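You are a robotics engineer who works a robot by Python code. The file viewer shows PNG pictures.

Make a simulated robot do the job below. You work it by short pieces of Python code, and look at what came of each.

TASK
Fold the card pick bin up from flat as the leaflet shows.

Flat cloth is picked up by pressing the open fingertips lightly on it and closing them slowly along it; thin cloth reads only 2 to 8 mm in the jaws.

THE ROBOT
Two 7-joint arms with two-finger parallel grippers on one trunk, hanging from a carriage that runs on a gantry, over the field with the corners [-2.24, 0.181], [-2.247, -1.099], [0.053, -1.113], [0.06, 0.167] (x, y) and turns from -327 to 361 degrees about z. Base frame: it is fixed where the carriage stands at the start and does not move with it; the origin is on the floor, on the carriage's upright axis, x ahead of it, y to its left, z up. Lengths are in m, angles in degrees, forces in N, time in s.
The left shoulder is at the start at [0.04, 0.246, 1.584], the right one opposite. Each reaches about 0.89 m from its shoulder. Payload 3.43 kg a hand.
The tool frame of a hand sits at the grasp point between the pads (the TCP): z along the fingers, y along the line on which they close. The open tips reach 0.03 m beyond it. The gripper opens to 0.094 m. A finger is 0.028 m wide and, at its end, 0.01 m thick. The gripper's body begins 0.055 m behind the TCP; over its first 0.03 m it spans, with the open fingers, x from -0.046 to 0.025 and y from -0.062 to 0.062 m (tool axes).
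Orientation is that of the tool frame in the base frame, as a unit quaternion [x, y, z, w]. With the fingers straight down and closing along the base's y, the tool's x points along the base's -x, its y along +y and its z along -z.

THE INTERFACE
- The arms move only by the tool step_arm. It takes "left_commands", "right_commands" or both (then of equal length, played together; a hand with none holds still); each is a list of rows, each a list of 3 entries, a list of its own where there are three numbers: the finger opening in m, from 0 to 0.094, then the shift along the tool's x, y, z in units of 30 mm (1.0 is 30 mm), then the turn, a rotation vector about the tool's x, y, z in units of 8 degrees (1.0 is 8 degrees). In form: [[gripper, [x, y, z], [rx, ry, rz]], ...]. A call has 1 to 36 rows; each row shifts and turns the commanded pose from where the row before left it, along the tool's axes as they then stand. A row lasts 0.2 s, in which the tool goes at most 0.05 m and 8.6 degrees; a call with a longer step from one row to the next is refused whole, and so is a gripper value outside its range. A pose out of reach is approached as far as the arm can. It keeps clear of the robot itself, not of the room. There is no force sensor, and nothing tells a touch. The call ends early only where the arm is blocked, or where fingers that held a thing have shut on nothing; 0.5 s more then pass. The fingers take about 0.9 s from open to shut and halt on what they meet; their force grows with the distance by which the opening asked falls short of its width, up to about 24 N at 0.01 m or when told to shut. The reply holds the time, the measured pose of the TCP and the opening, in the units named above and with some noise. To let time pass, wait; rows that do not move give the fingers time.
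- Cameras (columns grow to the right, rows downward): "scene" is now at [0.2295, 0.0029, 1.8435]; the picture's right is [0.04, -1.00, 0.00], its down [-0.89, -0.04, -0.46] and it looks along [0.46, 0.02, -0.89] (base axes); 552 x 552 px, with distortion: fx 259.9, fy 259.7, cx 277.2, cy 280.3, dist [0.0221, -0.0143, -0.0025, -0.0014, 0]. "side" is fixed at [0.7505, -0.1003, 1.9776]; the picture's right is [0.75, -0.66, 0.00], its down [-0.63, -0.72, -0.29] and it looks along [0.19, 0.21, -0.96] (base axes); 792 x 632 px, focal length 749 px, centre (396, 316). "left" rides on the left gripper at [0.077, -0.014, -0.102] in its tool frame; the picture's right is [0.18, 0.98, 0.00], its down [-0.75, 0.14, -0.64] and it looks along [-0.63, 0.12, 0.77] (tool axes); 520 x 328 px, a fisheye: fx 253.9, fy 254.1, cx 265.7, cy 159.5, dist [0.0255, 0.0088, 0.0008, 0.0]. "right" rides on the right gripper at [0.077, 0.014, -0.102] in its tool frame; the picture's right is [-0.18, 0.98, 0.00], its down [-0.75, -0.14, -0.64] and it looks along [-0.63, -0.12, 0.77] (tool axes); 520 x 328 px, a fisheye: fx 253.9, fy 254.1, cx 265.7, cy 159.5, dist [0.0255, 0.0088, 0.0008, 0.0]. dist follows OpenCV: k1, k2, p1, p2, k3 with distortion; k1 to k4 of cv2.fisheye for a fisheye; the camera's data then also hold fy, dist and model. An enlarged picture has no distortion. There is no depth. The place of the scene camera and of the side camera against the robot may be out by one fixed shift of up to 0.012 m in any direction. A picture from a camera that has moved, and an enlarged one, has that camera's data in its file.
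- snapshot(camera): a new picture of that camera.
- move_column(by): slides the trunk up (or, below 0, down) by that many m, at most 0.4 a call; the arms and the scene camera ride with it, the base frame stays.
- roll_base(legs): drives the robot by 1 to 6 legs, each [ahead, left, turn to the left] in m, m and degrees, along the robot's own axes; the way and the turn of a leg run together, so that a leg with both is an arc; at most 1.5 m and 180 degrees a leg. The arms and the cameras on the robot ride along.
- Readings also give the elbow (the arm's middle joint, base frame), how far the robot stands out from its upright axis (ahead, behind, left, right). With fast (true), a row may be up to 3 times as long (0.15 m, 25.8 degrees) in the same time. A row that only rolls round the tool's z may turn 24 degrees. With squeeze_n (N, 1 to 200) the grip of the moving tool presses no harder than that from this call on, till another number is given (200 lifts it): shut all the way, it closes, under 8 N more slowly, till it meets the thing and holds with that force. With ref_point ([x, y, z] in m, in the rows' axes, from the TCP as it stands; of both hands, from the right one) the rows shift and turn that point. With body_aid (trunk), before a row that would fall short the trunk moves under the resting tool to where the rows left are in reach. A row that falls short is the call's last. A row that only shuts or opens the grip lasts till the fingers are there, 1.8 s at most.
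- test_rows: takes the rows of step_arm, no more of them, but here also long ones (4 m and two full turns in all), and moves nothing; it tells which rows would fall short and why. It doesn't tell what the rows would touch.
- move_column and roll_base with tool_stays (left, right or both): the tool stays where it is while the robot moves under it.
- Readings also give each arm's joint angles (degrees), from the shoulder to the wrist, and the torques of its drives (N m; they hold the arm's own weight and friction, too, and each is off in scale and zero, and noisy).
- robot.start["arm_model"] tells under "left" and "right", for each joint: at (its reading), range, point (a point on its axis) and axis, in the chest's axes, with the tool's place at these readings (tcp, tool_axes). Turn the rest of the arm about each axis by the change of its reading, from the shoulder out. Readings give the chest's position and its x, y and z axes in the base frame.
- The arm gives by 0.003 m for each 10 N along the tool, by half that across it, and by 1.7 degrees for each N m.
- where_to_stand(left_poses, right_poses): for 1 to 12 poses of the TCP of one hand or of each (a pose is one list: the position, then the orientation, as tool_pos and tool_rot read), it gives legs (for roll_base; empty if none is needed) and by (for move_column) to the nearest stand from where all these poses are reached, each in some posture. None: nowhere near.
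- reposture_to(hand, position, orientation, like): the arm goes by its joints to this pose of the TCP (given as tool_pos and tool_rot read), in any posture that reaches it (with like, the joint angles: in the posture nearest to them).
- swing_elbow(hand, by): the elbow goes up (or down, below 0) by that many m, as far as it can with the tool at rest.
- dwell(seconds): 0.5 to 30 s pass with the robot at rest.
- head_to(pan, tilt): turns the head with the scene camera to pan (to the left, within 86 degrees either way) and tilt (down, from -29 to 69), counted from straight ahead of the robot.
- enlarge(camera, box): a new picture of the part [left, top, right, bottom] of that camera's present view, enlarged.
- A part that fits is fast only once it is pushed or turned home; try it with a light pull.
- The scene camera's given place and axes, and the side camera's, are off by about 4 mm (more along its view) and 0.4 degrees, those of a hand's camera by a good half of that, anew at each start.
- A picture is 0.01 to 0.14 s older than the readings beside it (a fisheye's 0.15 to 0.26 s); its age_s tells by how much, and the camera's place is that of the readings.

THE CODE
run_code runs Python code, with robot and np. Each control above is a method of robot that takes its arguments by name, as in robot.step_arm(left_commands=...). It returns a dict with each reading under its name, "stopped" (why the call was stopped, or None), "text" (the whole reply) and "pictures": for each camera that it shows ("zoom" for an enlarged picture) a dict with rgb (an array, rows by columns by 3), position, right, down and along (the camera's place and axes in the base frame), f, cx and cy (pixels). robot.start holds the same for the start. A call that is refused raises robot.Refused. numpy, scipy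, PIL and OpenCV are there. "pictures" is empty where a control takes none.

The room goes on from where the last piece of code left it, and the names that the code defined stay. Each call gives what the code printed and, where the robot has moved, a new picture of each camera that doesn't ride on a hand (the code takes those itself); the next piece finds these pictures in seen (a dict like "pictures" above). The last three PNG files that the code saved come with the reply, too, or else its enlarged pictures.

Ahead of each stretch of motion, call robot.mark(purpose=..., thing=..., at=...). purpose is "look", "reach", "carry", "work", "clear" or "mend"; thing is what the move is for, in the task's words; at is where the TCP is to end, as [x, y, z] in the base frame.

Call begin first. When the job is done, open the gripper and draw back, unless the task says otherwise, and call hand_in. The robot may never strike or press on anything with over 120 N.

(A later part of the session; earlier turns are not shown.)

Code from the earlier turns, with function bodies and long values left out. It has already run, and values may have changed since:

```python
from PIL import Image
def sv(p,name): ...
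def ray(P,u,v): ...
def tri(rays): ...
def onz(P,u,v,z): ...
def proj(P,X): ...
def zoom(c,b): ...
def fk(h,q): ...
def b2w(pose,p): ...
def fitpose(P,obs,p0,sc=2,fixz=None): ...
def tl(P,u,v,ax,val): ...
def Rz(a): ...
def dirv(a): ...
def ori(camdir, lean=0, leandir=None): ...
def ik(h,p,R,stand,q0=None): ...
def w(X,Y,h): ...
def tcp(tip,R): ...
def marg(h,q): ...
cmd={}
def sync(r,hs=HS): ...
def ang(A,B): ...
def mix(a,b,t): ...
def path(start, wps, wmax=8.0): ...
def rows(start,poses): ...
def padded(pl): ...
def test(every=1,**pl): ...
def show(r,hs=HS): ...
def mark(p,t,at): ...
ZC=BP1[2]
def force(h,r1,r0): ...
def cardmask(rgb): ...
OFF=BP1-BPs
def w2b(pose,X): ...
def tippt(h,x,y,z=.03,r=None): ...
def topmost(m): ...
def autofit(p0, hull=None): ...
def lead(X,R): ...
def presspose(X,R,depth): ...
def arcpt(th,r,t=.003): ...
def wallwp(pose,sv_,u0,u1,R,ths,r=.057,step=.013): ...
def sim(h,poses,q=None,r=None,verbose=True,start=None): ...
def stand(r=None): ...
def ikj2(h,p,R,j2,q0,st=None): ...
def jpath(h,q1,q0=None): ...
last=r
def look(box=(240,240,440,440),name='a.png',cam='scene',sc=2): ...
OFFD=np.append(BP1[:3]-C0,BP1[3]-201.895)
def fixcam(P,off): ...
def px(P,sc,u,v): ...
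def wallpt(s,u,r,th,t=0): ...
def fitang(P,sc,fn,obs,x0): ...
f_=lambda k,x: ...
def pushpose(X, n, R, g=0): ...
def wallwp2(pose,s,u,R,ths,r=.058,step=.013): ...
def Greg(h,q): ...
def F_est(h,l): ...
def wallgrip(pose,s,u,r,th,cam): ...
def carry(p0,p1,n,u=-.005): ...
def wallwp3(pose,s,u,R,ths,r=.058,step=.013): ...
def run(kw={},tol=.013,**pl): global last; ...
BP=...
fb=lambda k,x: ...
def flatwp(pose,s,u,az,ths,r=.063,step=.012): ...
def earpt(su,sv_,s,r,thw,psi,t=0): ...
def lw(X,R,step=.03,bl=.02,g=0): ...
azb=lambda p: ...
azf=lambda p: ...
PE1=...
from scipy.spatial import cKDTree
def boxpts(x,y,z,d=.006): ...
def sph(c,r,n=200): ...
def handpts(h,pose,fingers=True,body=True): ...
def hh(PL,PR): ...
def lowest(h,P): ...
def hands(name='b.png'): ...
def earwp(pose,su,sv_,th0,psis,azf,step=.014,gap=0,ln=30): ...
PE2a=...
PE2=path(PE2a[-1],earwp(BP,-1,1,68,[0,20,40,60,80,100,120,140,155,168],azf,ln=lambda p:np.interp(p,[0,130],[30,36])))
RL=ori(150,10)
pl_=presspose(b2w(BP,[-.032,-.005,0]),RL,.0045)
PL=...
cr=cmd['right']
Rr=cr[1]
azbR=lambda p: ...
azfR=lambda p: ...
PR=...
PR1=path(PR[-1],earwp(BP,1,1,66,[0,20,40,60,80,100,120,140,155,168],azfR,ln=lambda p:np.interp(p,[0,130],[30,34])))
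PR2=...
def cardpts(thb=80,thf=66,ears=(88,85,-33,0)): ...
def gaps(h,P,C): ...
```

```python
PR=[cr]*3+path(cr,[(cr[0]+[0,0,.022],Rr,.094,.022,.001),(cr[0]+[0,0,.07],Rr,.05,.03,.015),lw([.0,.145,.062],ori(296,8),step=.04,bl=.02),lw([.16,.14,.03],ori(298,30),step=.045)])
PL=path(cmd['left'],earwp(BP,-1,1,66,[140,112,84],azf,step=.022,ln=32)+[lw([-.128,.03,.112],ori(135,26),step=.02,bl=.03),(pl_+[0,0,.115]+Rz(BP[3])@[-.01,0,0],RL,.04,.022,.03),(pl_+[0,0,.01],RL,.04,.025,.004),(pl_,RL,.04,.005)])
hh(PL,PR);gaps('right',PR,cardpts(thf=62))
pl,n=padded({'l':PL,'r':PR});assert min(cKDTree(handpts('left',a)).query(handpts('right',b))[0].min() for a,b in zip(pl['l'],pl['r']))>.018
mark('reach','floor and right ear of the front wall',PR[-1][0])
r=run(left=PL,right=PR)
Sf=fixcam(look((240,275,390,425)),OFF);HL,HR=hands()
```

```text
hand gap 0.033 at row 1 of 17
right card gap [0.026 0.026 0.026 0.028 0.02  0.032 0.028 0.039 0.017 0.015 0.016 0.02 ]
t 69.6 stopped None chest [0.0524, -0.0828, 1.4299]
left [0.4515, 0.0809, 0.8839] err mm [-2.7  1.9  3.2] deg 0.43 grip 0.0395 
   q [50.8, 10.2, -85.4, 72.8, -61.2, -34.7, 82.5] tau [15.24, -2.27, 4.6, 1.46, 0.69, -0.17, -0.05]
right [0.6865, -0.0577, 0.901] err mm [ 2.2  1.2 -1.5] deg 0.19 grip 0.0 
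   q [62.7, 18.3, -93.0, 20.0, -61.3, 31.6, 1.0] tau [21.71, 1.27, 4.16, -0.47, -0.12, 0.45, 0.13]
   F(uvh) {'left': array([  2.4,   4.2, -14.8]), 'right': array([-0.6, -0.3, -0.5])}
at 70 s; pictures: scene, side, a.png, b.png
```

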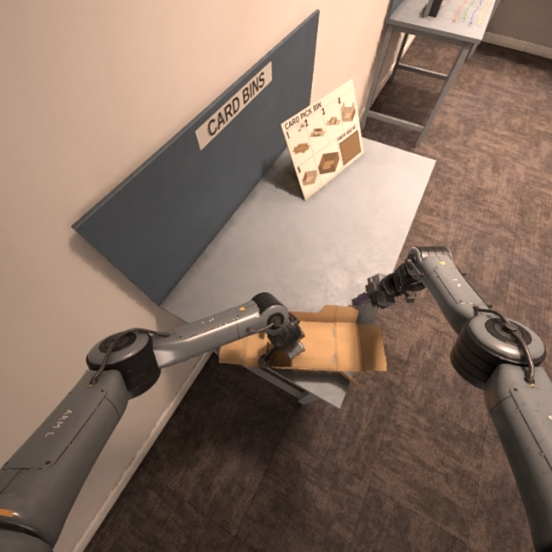

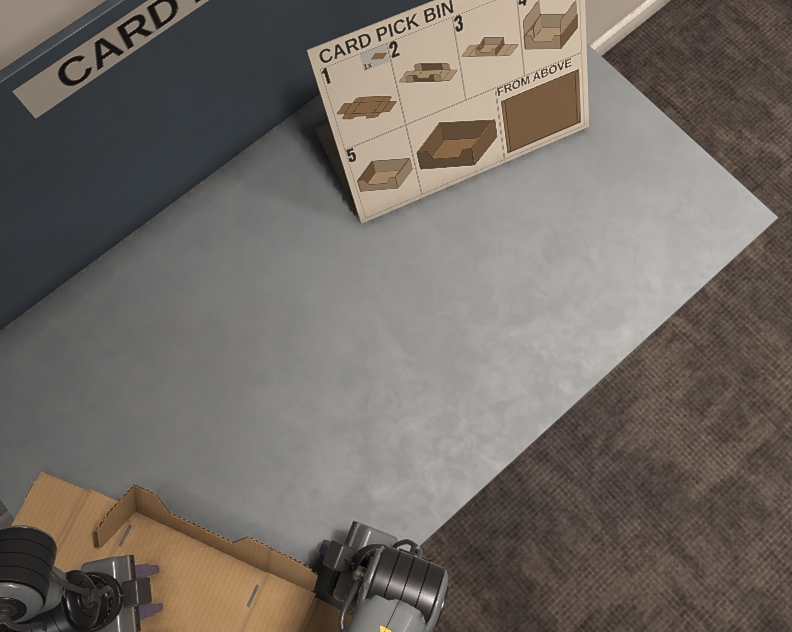

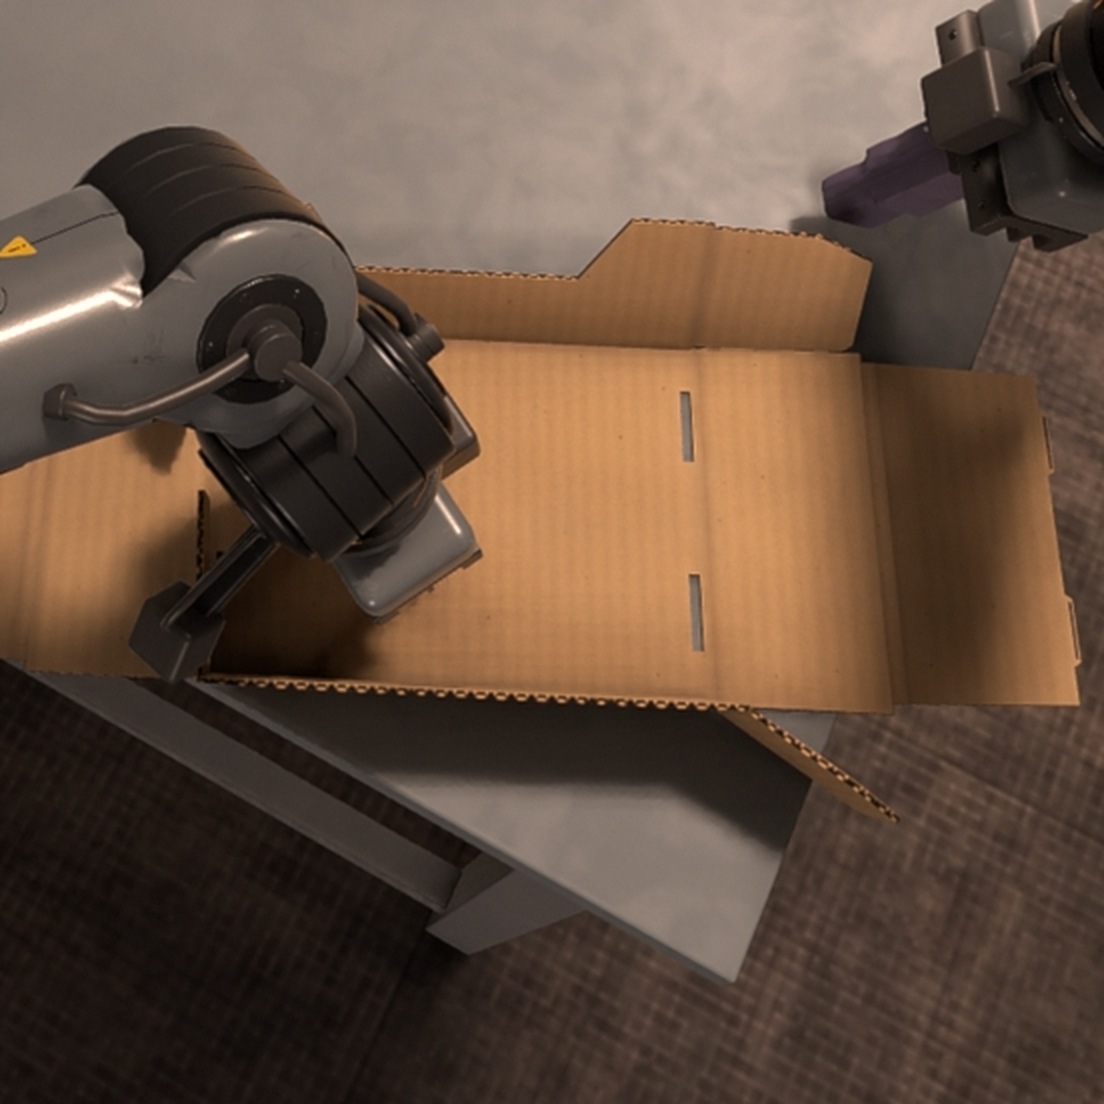

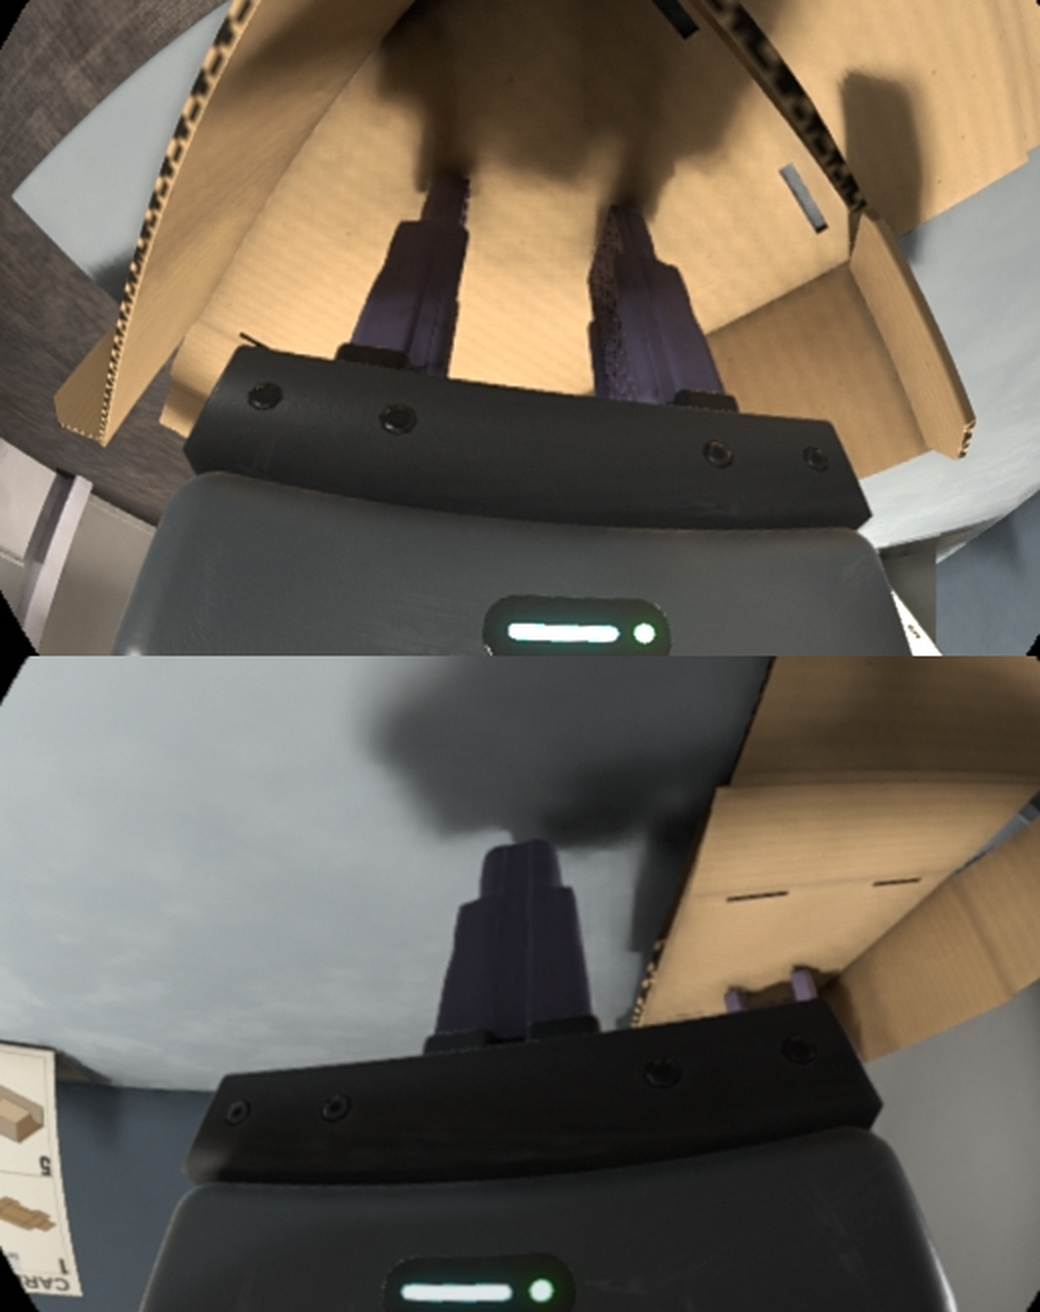

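```python
BPn,e_=fitpose(Sf,{'slotNL':(696,613),'slotNR':(687,426),'near_out_R':(860,353),'near_out_L':(892,714),'near_in_L':(1079,705),'near_in_R':(1035,376)},BP,fixz=ZC-.001);print(BPn,e_,BP)
print('front',fitang(Sf,2,f_,[(.07,(633,219)),(.106,(714,224))],[70]))
Df=fixcam(look((60,470,260,632),'c.png','side',1),OFFD)
assert np.linalg.norm(BPn[:2]-BP[:2])<.004
sync(last,['right'])
PR1=path(cmd['right'],earwp(BP,1,1,66,[0,20,40,60,80,100,120,140,155,168],azfR,ln=lambda p:np.interp(p,[0,130],[30,34])))
PR2=path(PR1[-1],earwp(BP,1,1,66,[140,112,84],azfR,step=.022,ln=32)+[lw([.19,-.06,.03],ori(270,30)),lw([.19,-.155,.03],ori(255,32),bl=.015),lw([.145,-.15,.028],ori(243,33),step=.02,bl=.01)]+earwp(BP,1,-1,80,[-33,-15,10,35,60,85,105,125,145,158,168],azbR))
test(right=PR1);test(every=2,right=PR1+PR2)
mark('work','right ear of the front wall',PR1[-1][0])
r=run(right=PR1)
Sa=fixcam(look((240,275,390,425),'b.png'),OFF)
mark('work','right ear of the back wall',PR2[-1][0])
r=run(right=PR2)
Sf=fixcam(look((240,275,390,425)),OFF)
```

```text
[  0.4763   0.0499   0.8523 295.2107] 1.6491140594406488 [  0.4769   0.0496   0.8533 295.2696]
front (array([60.8]), np.float64(2.0))
15 rows: every row is in reach
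45 rows: every row is in reach
t 73.0 stopped None chest [0.0521, -0.0836, 1.4316]
right [0.564, 0.0049, 0.9038] err mm [-1.4 -2.8  1.8] deg 0.29 grip 0.0 
   q [39.4, 37.7, -64.3, 77.6, -48.9, -6.8, 32.5] tau [16.29, 3.48, 8.96, 5.85, 0.71, 0.45, 0.1]
   F(uvh) {'left': array([  2.3,   3.8, -14.4]), 'right': array([-0.2,  0.4,  0.7])}
t 80.1 stopped None chest [0.0522, -0.0836, 1.4319]
right [0.4554, -0.0465, 0.9041] err mm [-1.  -2.   2.6] deg 0.19 grip 0.0 
   q [35.2, 45.5, -68.6, 94.9, -54.1, -10.1, 24.8] tau [12.45, 5.18, 7.73, 5.09, 0.17, 0.42, 0.11]
   F(uvh) {'left': array([  2.2,   3.9, -14.8]), 'right': array([ 0.8, -0.5, -0.4])}
at 80 s; pictures: scene, side, c.png, b.png, a.png
```

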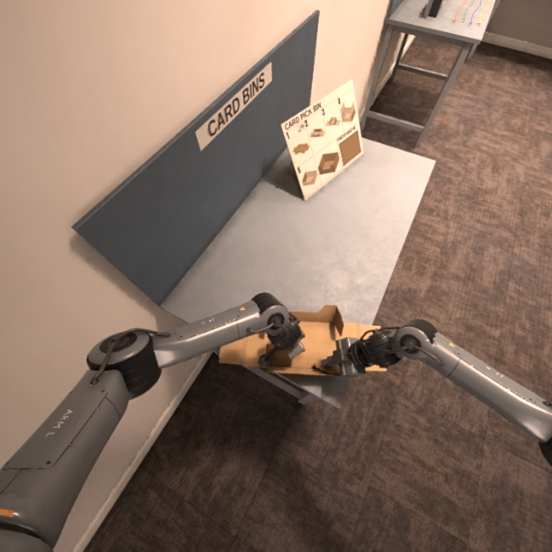

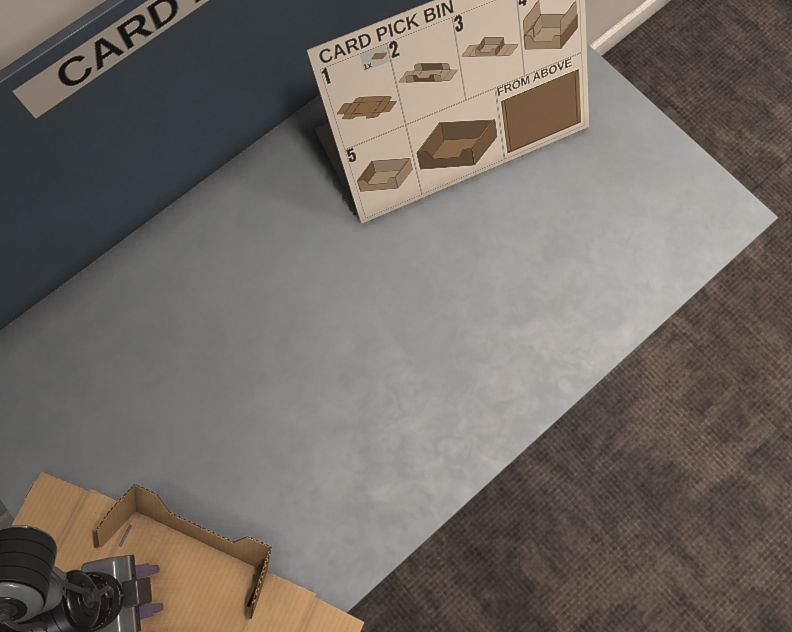

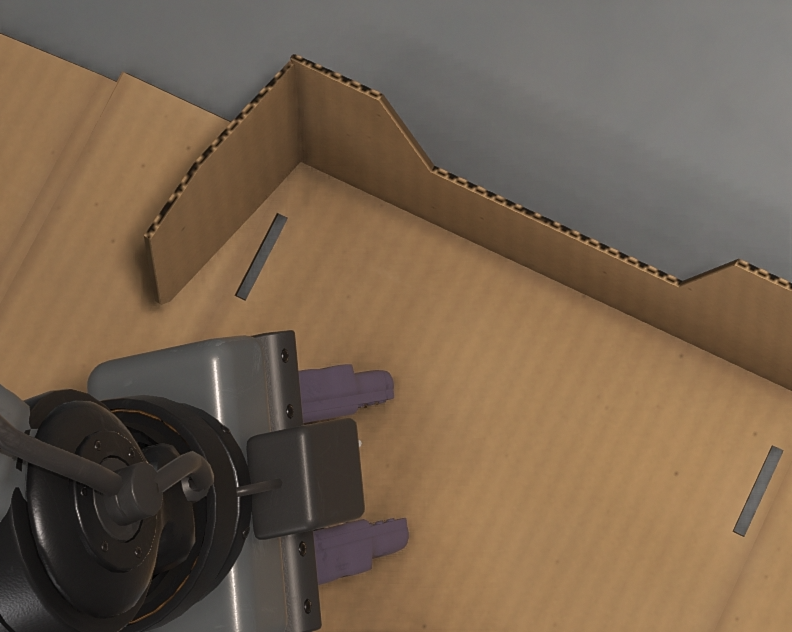

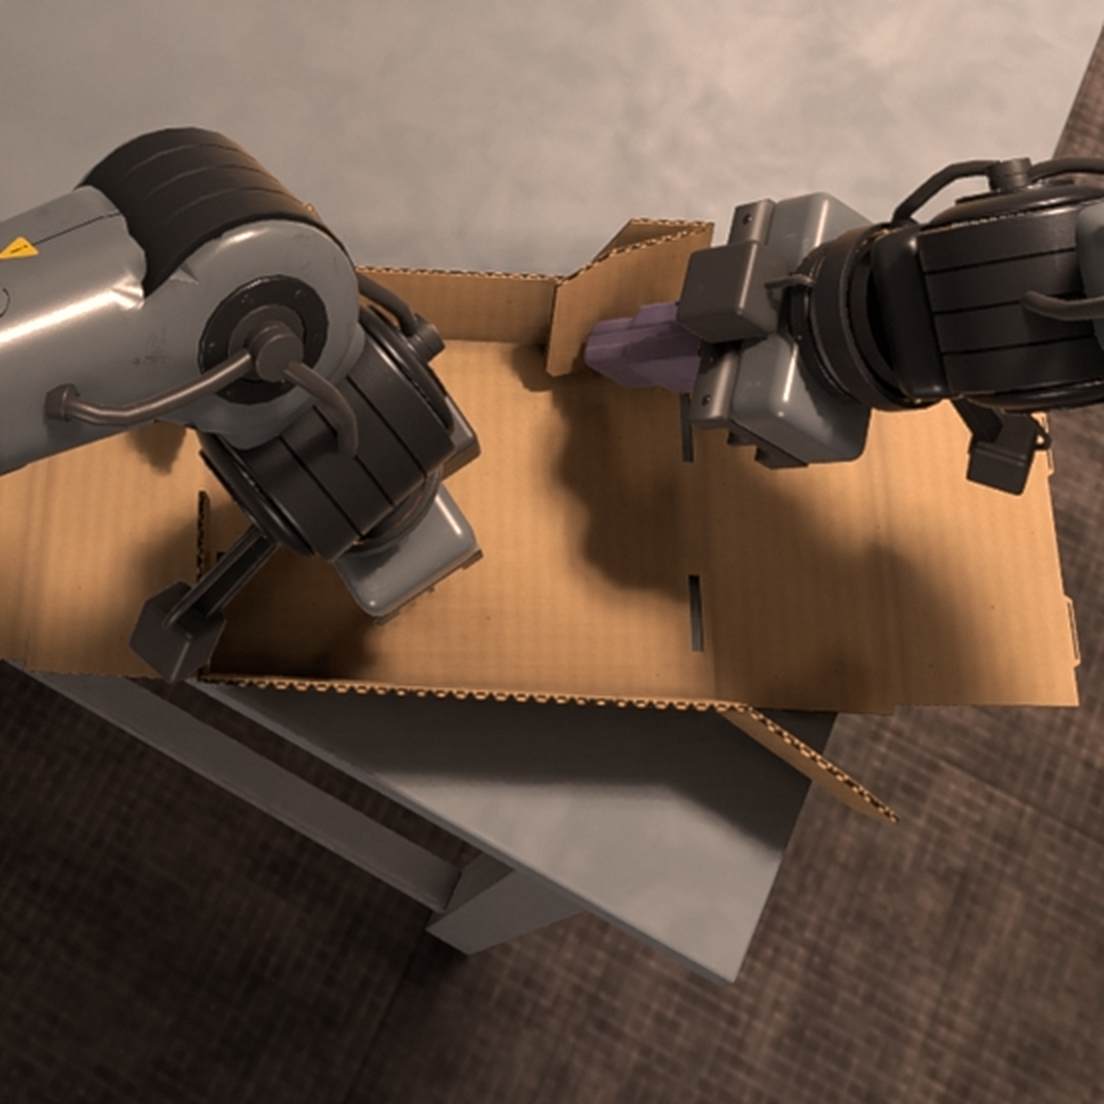

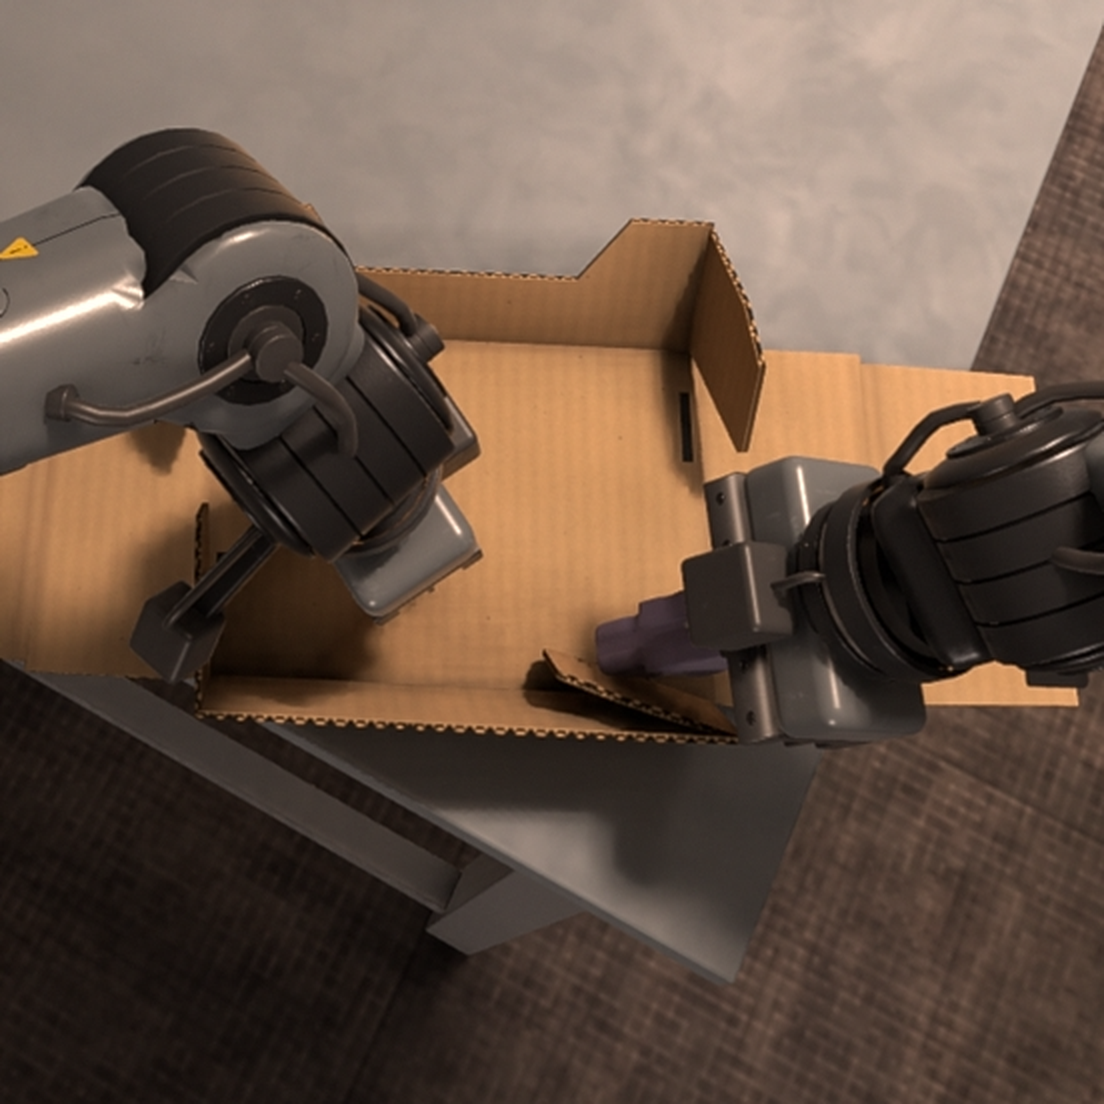

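```python
UH=.1068
def flappt(su,v,r,th,t=0):
    a=np.radians(th);return [su*(UH+r*np.cos(a)+t*np.sin(a)),v,-.0012+r*np.sin(a)-t*np.cos(a)]
def flappts(su,th,a1=0,a2=0):
    o=[];p=np.array([UH,-.0012])
    for L_,a,hw in((.075,th,.0775),(.007,th+a1,.0705),(.073,th+a1+a2,.0705)):
        d_=np.array([np.cos(np.radians(a)),np.sin(np.radians(a))])
        for r_ in np.linspace(0,L_,max(2,int(L_/.005))):
            x=p+r_*d_;o+=[[su*x[0],v,x[1]] for v in np.linspace(-hw,hw,30)]
        p=p+L_*d_
    return b2w(BP,np.array(o))
sync(last,['right'])
Rf=ori(285,42)
PRa=path(cmd['right'],earwp(BP,1,-1,74,[135,108,80],lambda p:298,step=.022)+[lw([.285,-.03,.04],Rf,step=.04,bl=.025),lw([.28,-.03,-.027],Rf,step=.022,bl=.012),lw([.243,-.03,-.027],Rf,step=.016)])
PRb=path(PRa[-1],[lw(flappt(1,v,r_,th,.0015),Rf,step=.018,bl=.01) for th,r_,v in((0,.136,-.03),(15,.125,-.03),(30,.111,-.025),(45,.1,-.02),(60,.096,-.015),(75,.094,-.01),(88,.093,-.01),(100,.092,-.01))])
test(right=PRa+PRb);gaps('right',PRa,np.vstack([flappts(1,0),cardpts(72,61,(88,72,78,72))]));hh([cmd['left']],PRb)
print(min(handpts('right',p)[handpts('right',p)[:,2]<ZC][:,1].max(initial=-1)*-1 for p in PRa+PRb))
mark('reach','right side wall of the card pick bin',PRa[-1][0])
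r=run(right=PRa)
Sa=fixcam(look((240,275,390,425),'b.png'),OFF)
mark('work','right side wall of the card pick bin',PRb[-1][0])
r=run(right=PRb)
Sf=fixcam(look((240,275,390,425)),OFF);Df=fixcam(look((160,470,360,632),'c.png','side',1),OFFD)
```

```text
25 rows: every row is in reach
right card gap [0.001 0.001 0.    0.016 0.025 0.025 0.024 0.036 0.023 0.02  0.024 0.012 0.002]
hand gap 0.089 at row 12 of 12
0.18010634136531484
t 83.2 stopped None chest [0.0521, -0.0836, 1.4317]
right [0.5612, -0.2119, 0.8404] err mm [-0.1  0.1  0.9] deg 0.43 grip 0.0 
   q [27.9, 54.0, -65.3, 66.8, -43.1, 23.9, 9.3] tau [11.84, 10.06, 7.36, 2.56, 0.19, 0.7, 0.1]
   F(uvh) {'left': array([  2. ,   3.6, -14. ]), 'right': array([-0.2,  0.1,  0. ])}
t 86.0 stopped None chest [0.0522, -0.0838, 1.4313]
right [0.5157, -0.0674, 0.9542] err mm [ 0.7 -0.2 -2. ] deg 0.67 grip 0.0 
   q [31.3, 54.6, -60.0, 97.3, -46.5, 2.4, 32.0] tau [13.55, 5.37, 9.53, 5.71, 0.98, 0.87, 0.21]
   F(uvh) {'left': array([  2.5,   3.1, -14. ]), 'right': array([-1.7,  0.8,  1. ])}
at 86 s; pictures: scene, side, b.png, a.png, c.png
```

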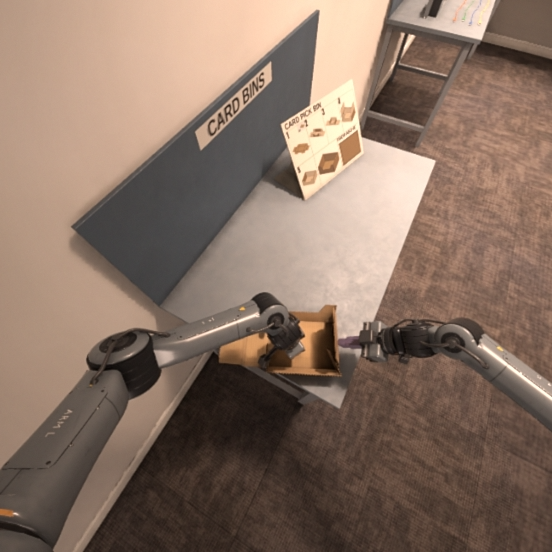

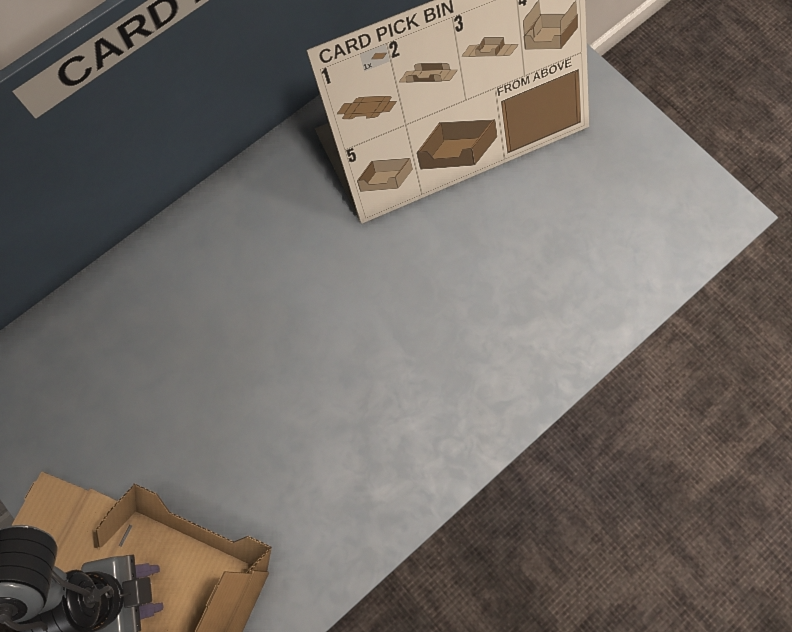

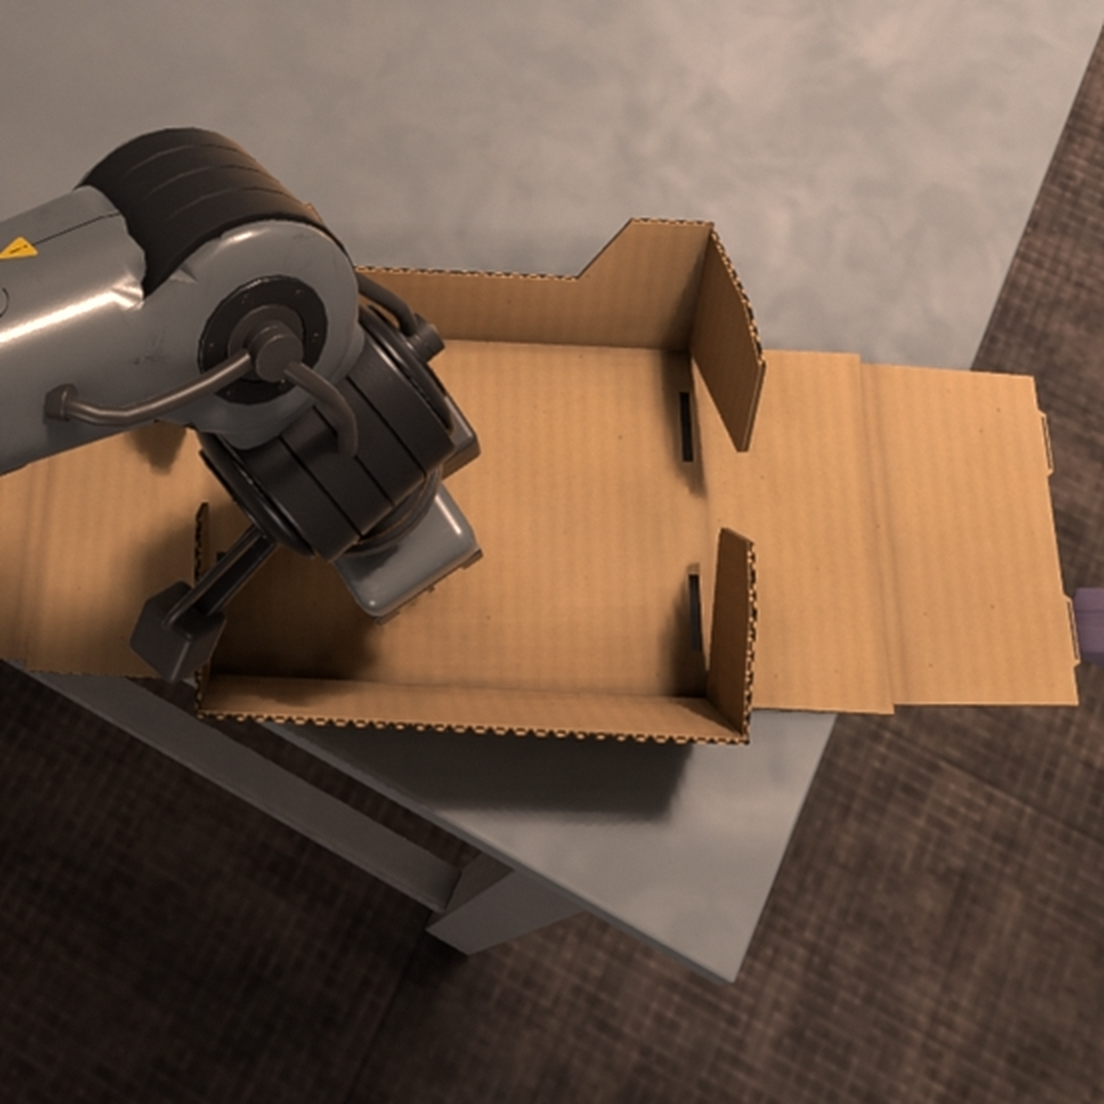

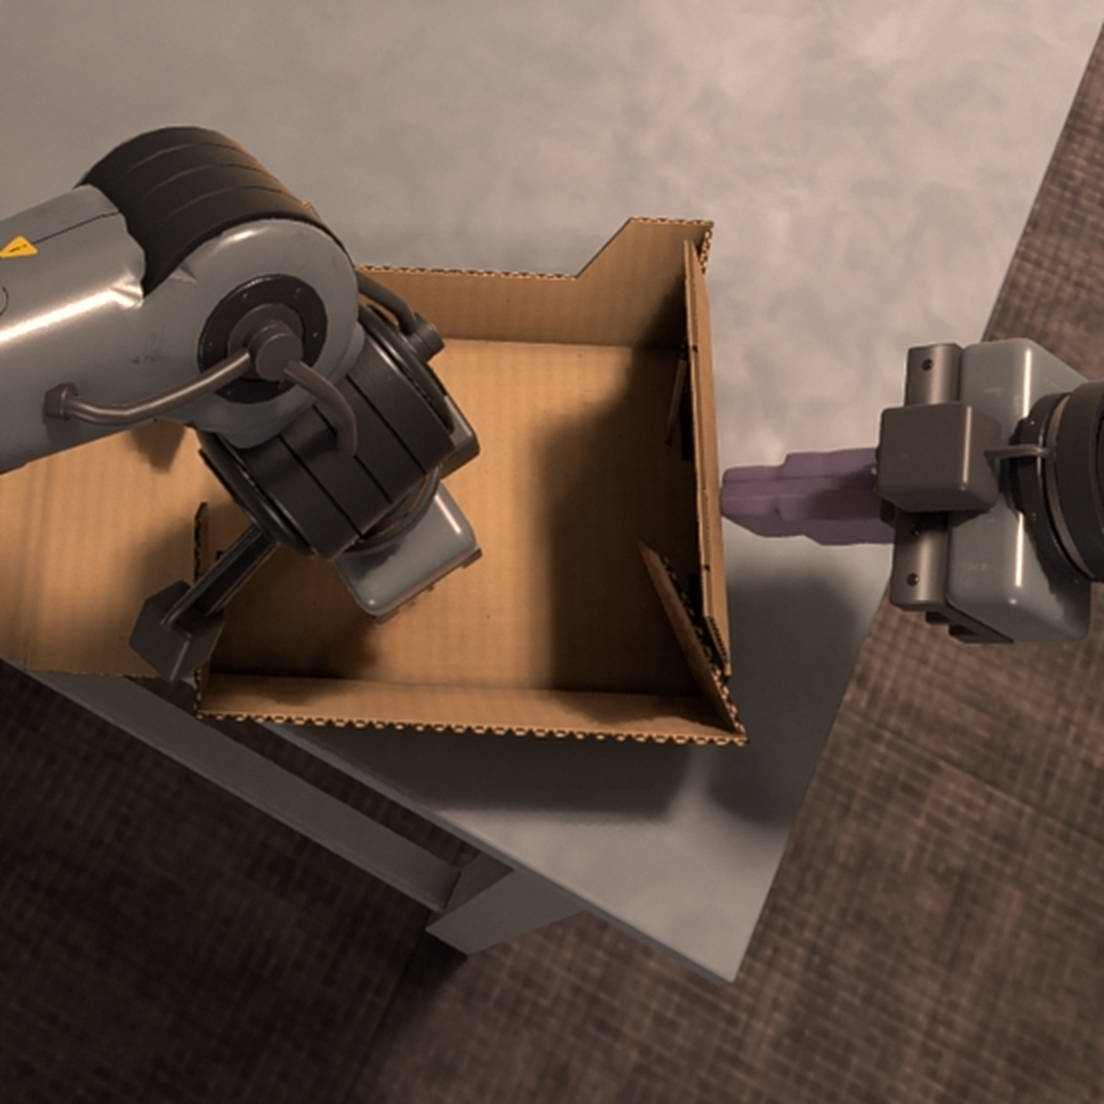

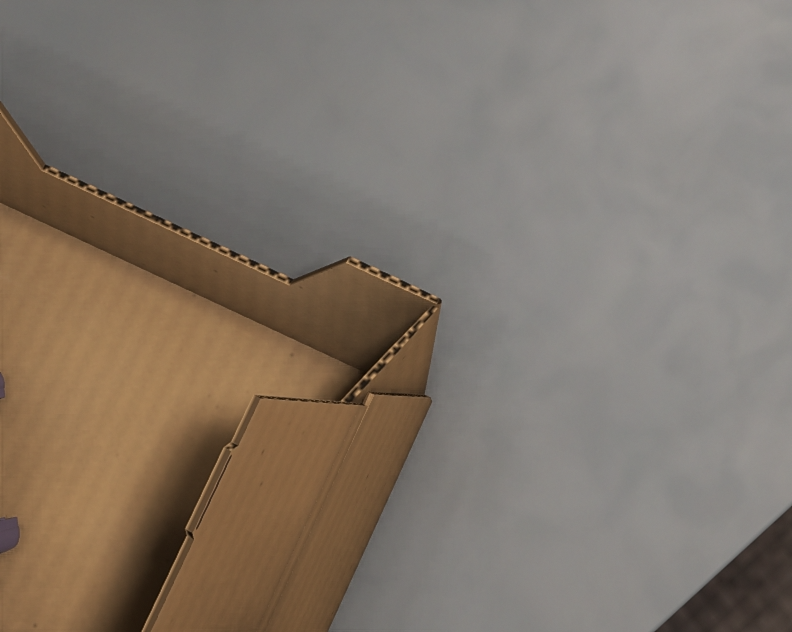

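```python
Rr=ori(BP[3],-4,BP[3]+90);zin=min((Rr@[sx*.013,sy*.055,.03])[2] for sx in(-1,1) for sy in(-1,1))
ph=tcp(b2w(BP,[.046,.0765,0]),Rr);ph[2]=ZC-zin-.007
Rf2=ori(278,40)
PR=path(cmd['right'],[lw(flappt(1,v,.093,th,.0015),Rf,step=.03,bl=.012) for th,v in((80,.015),(60,.045),(42,.08))]+[lw([.172,.15,.07],Rf2,step=.04),(tcp(b2w(BP,[.07,.15,.10]),Rr),mix((ph,Rf2,0),(ph,Rr,0),.65)[1],.04,.04,.03),(ph+[0,0,.095],Rr,.094,.035,.025),(ph+[0,0,.012],Rr,.094,.025,.004),(ph,Rr,.094,.005)])
cl=cmd['left'];Rb=ori(180,38)
PL=[cl]*4+path(cl,[(cl[0]+[0,0,.025],cl[1],.04,.025,.001),(cl[0]+[0,0,.112],cl[1],0,.03,.025),lw([-.06,-.135,.115],Rb,step=.035,bl=.025),lw([-.07,-.118,.056],Rb,step=.025)])
RfL=ori(135,42)
PL1=path(PL[-1],wallwp3(BP,-1,-.07,Rb,[72,90],r=.06,step=.012))
PL2=path(PL1[-1],wallwp3(BP,-1,-.075,Rb,[70],r=.06,step=.014)+[lw([-.13,-.125,.055],ori(168,40),step=.035),lw([-.285,-.065,.03],RfL,step=.04,bl=.02),lw([-.28,-.06,-.027],RfL,step=.022,bl=.012),lw([-.243,-.05,-.027],RfL,step=.016)])
PL3=path(PL2[-1],[lw(flappt(-1,v,r_,th,.0015),ori(az,42),step=.018,bl=.01) for th,r_,v,az in((0,.136,-.05,135),(15,.125,-.048,135),(30,.111,-.043,132),(45,.1,-.038,129),(60,.096,-.035,127),(75,.094,-.035,125),(88,.093,-.035,125),(98,.092,-.035,125))])
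Cc=np.vstack([flappts(-1,0),flappts(1,46,3,3),cardpts(72,61,(88,72,85,72))])
hh(PL,PR);gaps('right',PR,Cc);gaps('left',PL+PL1+PL2,Cc);hh(PL1+PL2+PL3,[PR[-1]])
test(left=PL,right=PR);test(every=2,left=PL+[PL[-1]]*max(0,len(PR)-len(PL))+PL1+PL2+PL3,right=PR)
print(max(handpts('left',p)[handpts('left',p)[:,2]<ZC+.002][:,0].max(initial=-1) for p in PL2+PL3))
```

```text
hand gap 0.11 at row 1 of 17
right card gap [0.012 0.004 0.001 0.    0.01  0.013 0.018 0.025 0.028 0.032 0.043 0.024 0.016 0.014 0.013 0.013 0.013]
left card gap [0.027 0.027 0.027 0.027 0.042 0.054 0.06  0.065 0.055 0.038 0.033 0.041 0.044 0.024 0.018 0.009 0.003 0.001 0.001 0.001 0.008 0.024 0.045 0.049 0.036 0.023
 0.031 0.021 0.019 0.022 0.01  0.002]
hand gap 0.124 at row 29 of 29
17 rows: every row is in reach
46 rows: every row is in reach
0.3351236703827538
at 86 s; pictures: scene, side
```

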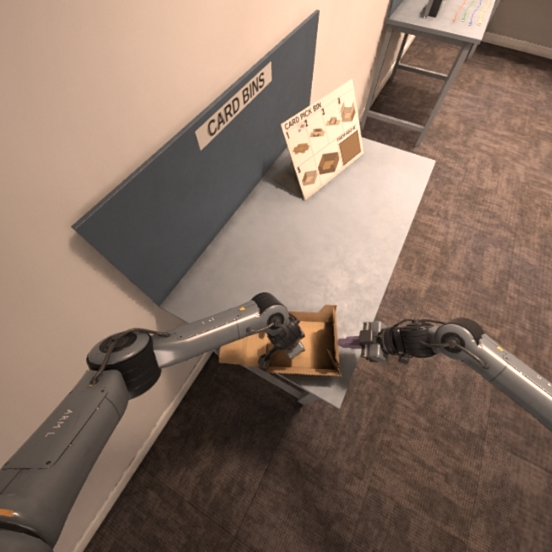

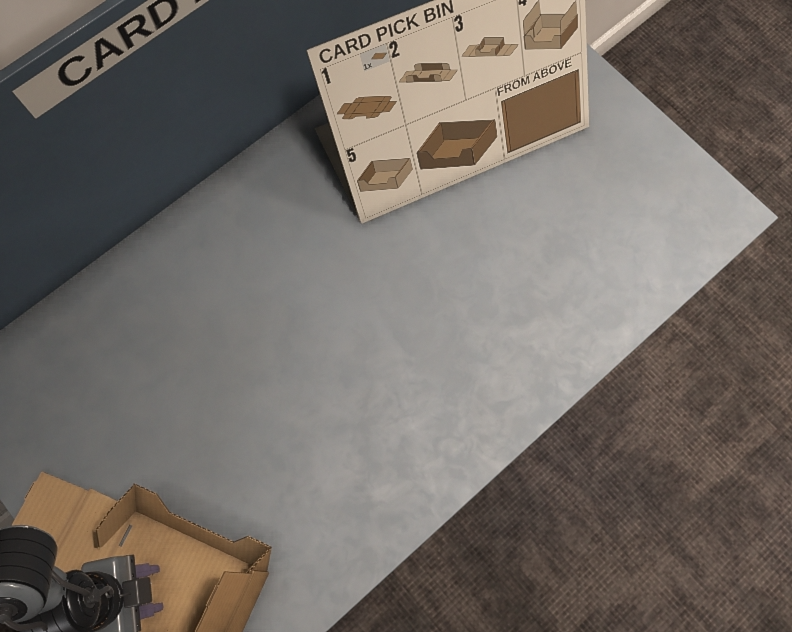

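```python
mark('reach','floor and back wall of the card pick bin',PL[-1][0])
r=run(left=PL,right=PR)
Sf=fixcam(look((230,275,380,425)),OFF);HL,HR=hands()
```

```text
t 89.6 stopped None chest [0.0525, -0.084, 1.4318]
left [0.3103, 0.0638, 0.9237] err mm [-0.9  1.3 -0.9] deg 0.29 grip 0.0001 
   q [70.4, 14.3, -141.2, 115.6, 1.3, -69.7, 119.6] tau [13.52, -0.1, 5.49, 4.26, 0.7, -0.19, -0.11]
right [0.5643, 0.0385, 0.885] err mm [ 0.5 -1.3  5. ] deg 1.28 grip 0.0932 
   q [59.6, 16.4, -90.5, 61.1, -64.7, -22.3, 39.9] tau [15.43, -0.51, 5.14, 1.2, 1.08, -0.8, 0.14]
   F(uvh) {'left': array([ 0.6,  1.7, -1.6]), 'right': array([ -1. ,   5. , -15.4])}
at 90 s; pictures: scene, side, a.png, b.png
```

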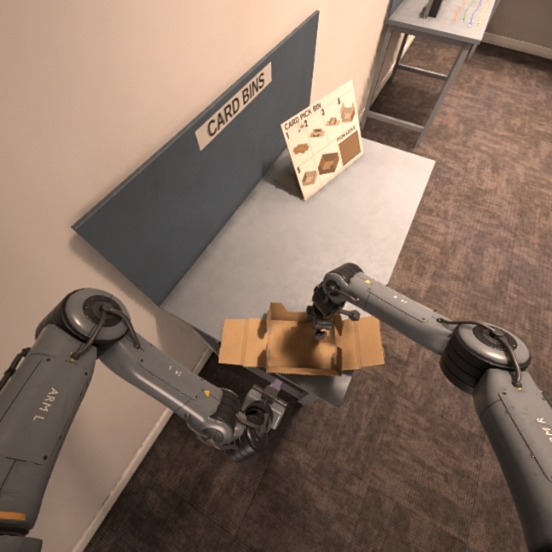

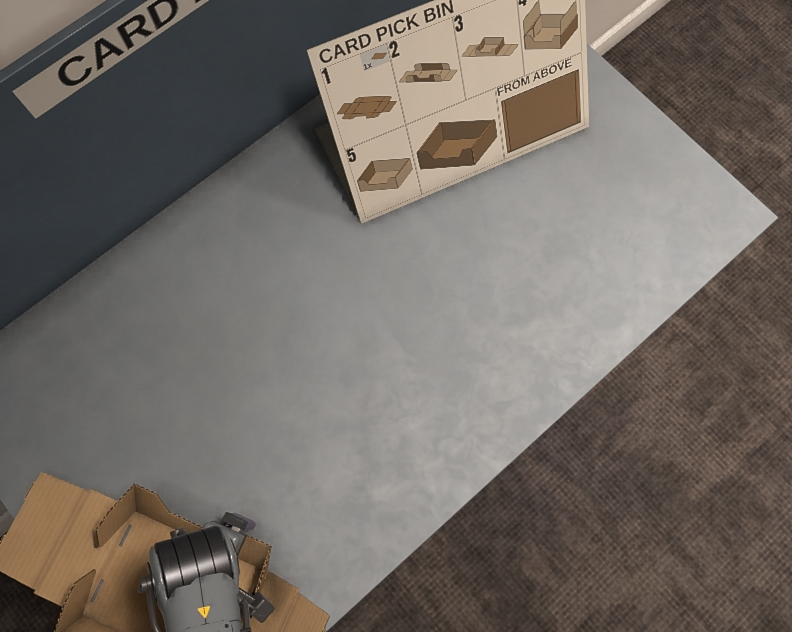

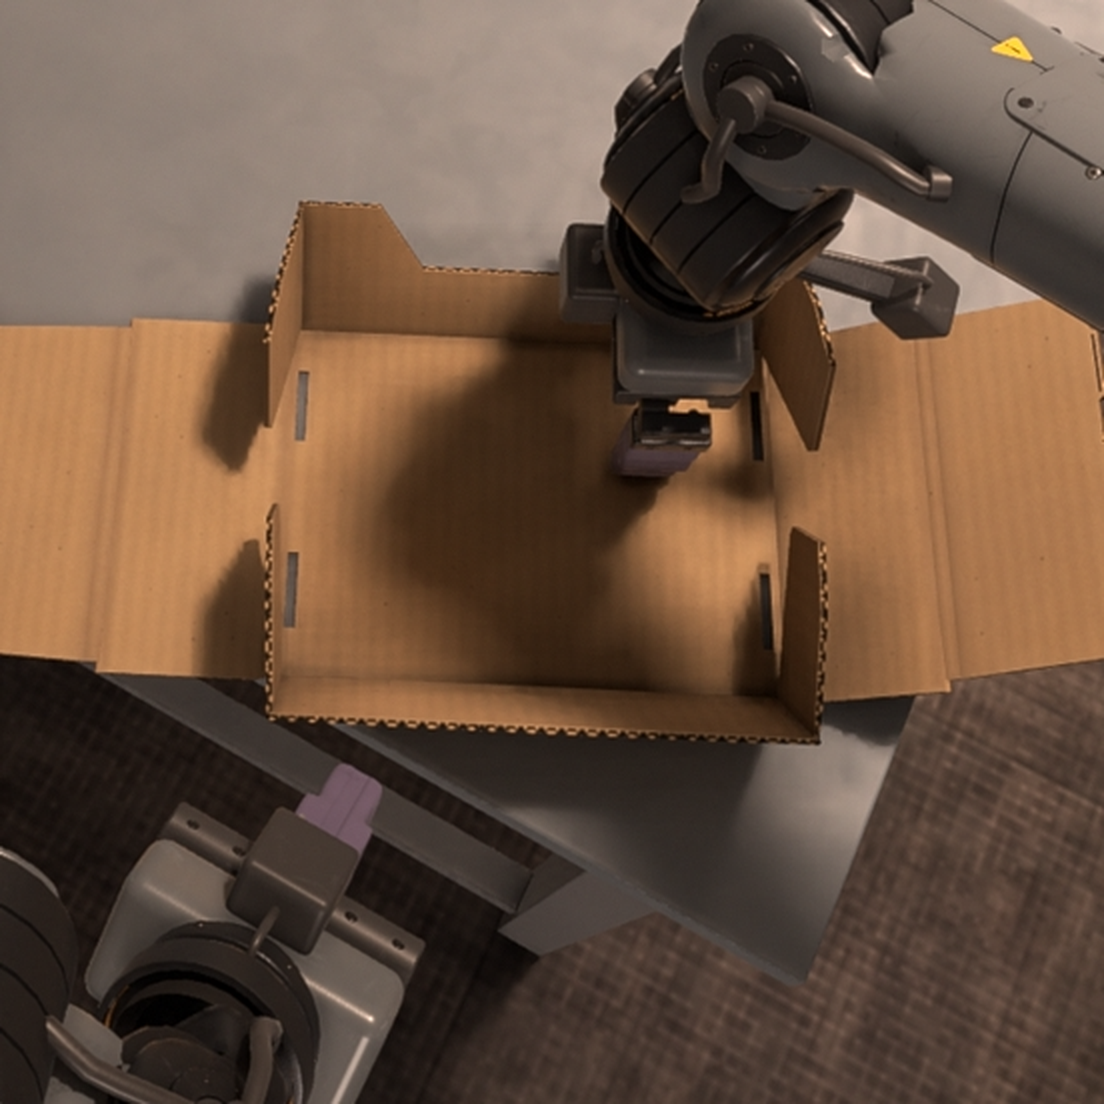

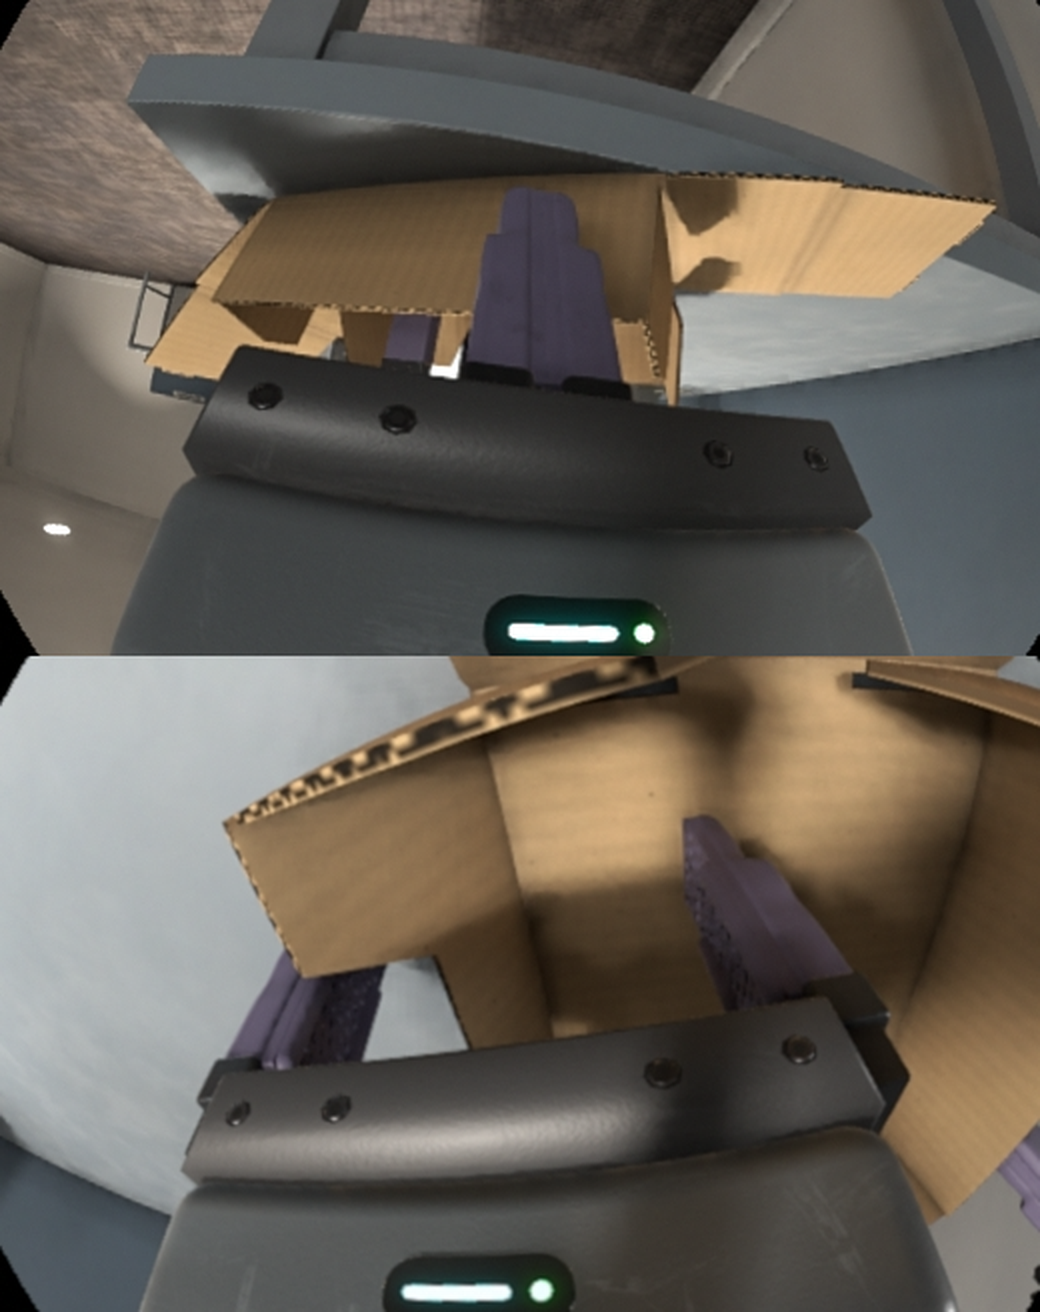

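```python
print('flap',fitang(Sf,2,lambda k,x:flappt(1,k,.0747,x[0]),[(-.0775,(950,692))],[45]),'back',fitang(Sf,2,fb,[(-.106,(269,717)),(.106,(819,741))],[75]),last['left_elbow'])
test(left=PL1+PL2+PL3)
o=sim('left',PL1+PL2+PL3,verbose=False);Rc=np.array(last['chest axes']).T
print(np.array([Rc@fk('left',q)[2][3]+last['chest position'] for q in o[::3]]).round(2))
```

```text
flap (array([43.2]), np.float64(0.1)) back (array([69.8]), np.float64(1.9)) [0.23, 0.3472, 1.2987]
29 rows: every row is in reach
[[0.22 0.35 1.29]
 [0.22 0.36 1.3 ]
 [0.16 0.4  1.29]
 [0.07 0.47 1.34]
 [0.06 0.47 1.34]
 [0.08 0.46 1.31]
 [0.08 0.46 1.33]
 [0.09 0.47 1.36]
 [0.12 0.46 1.37]
 [0.15 0.44 1.38]]
at 90 s; pictures: scene, side
```

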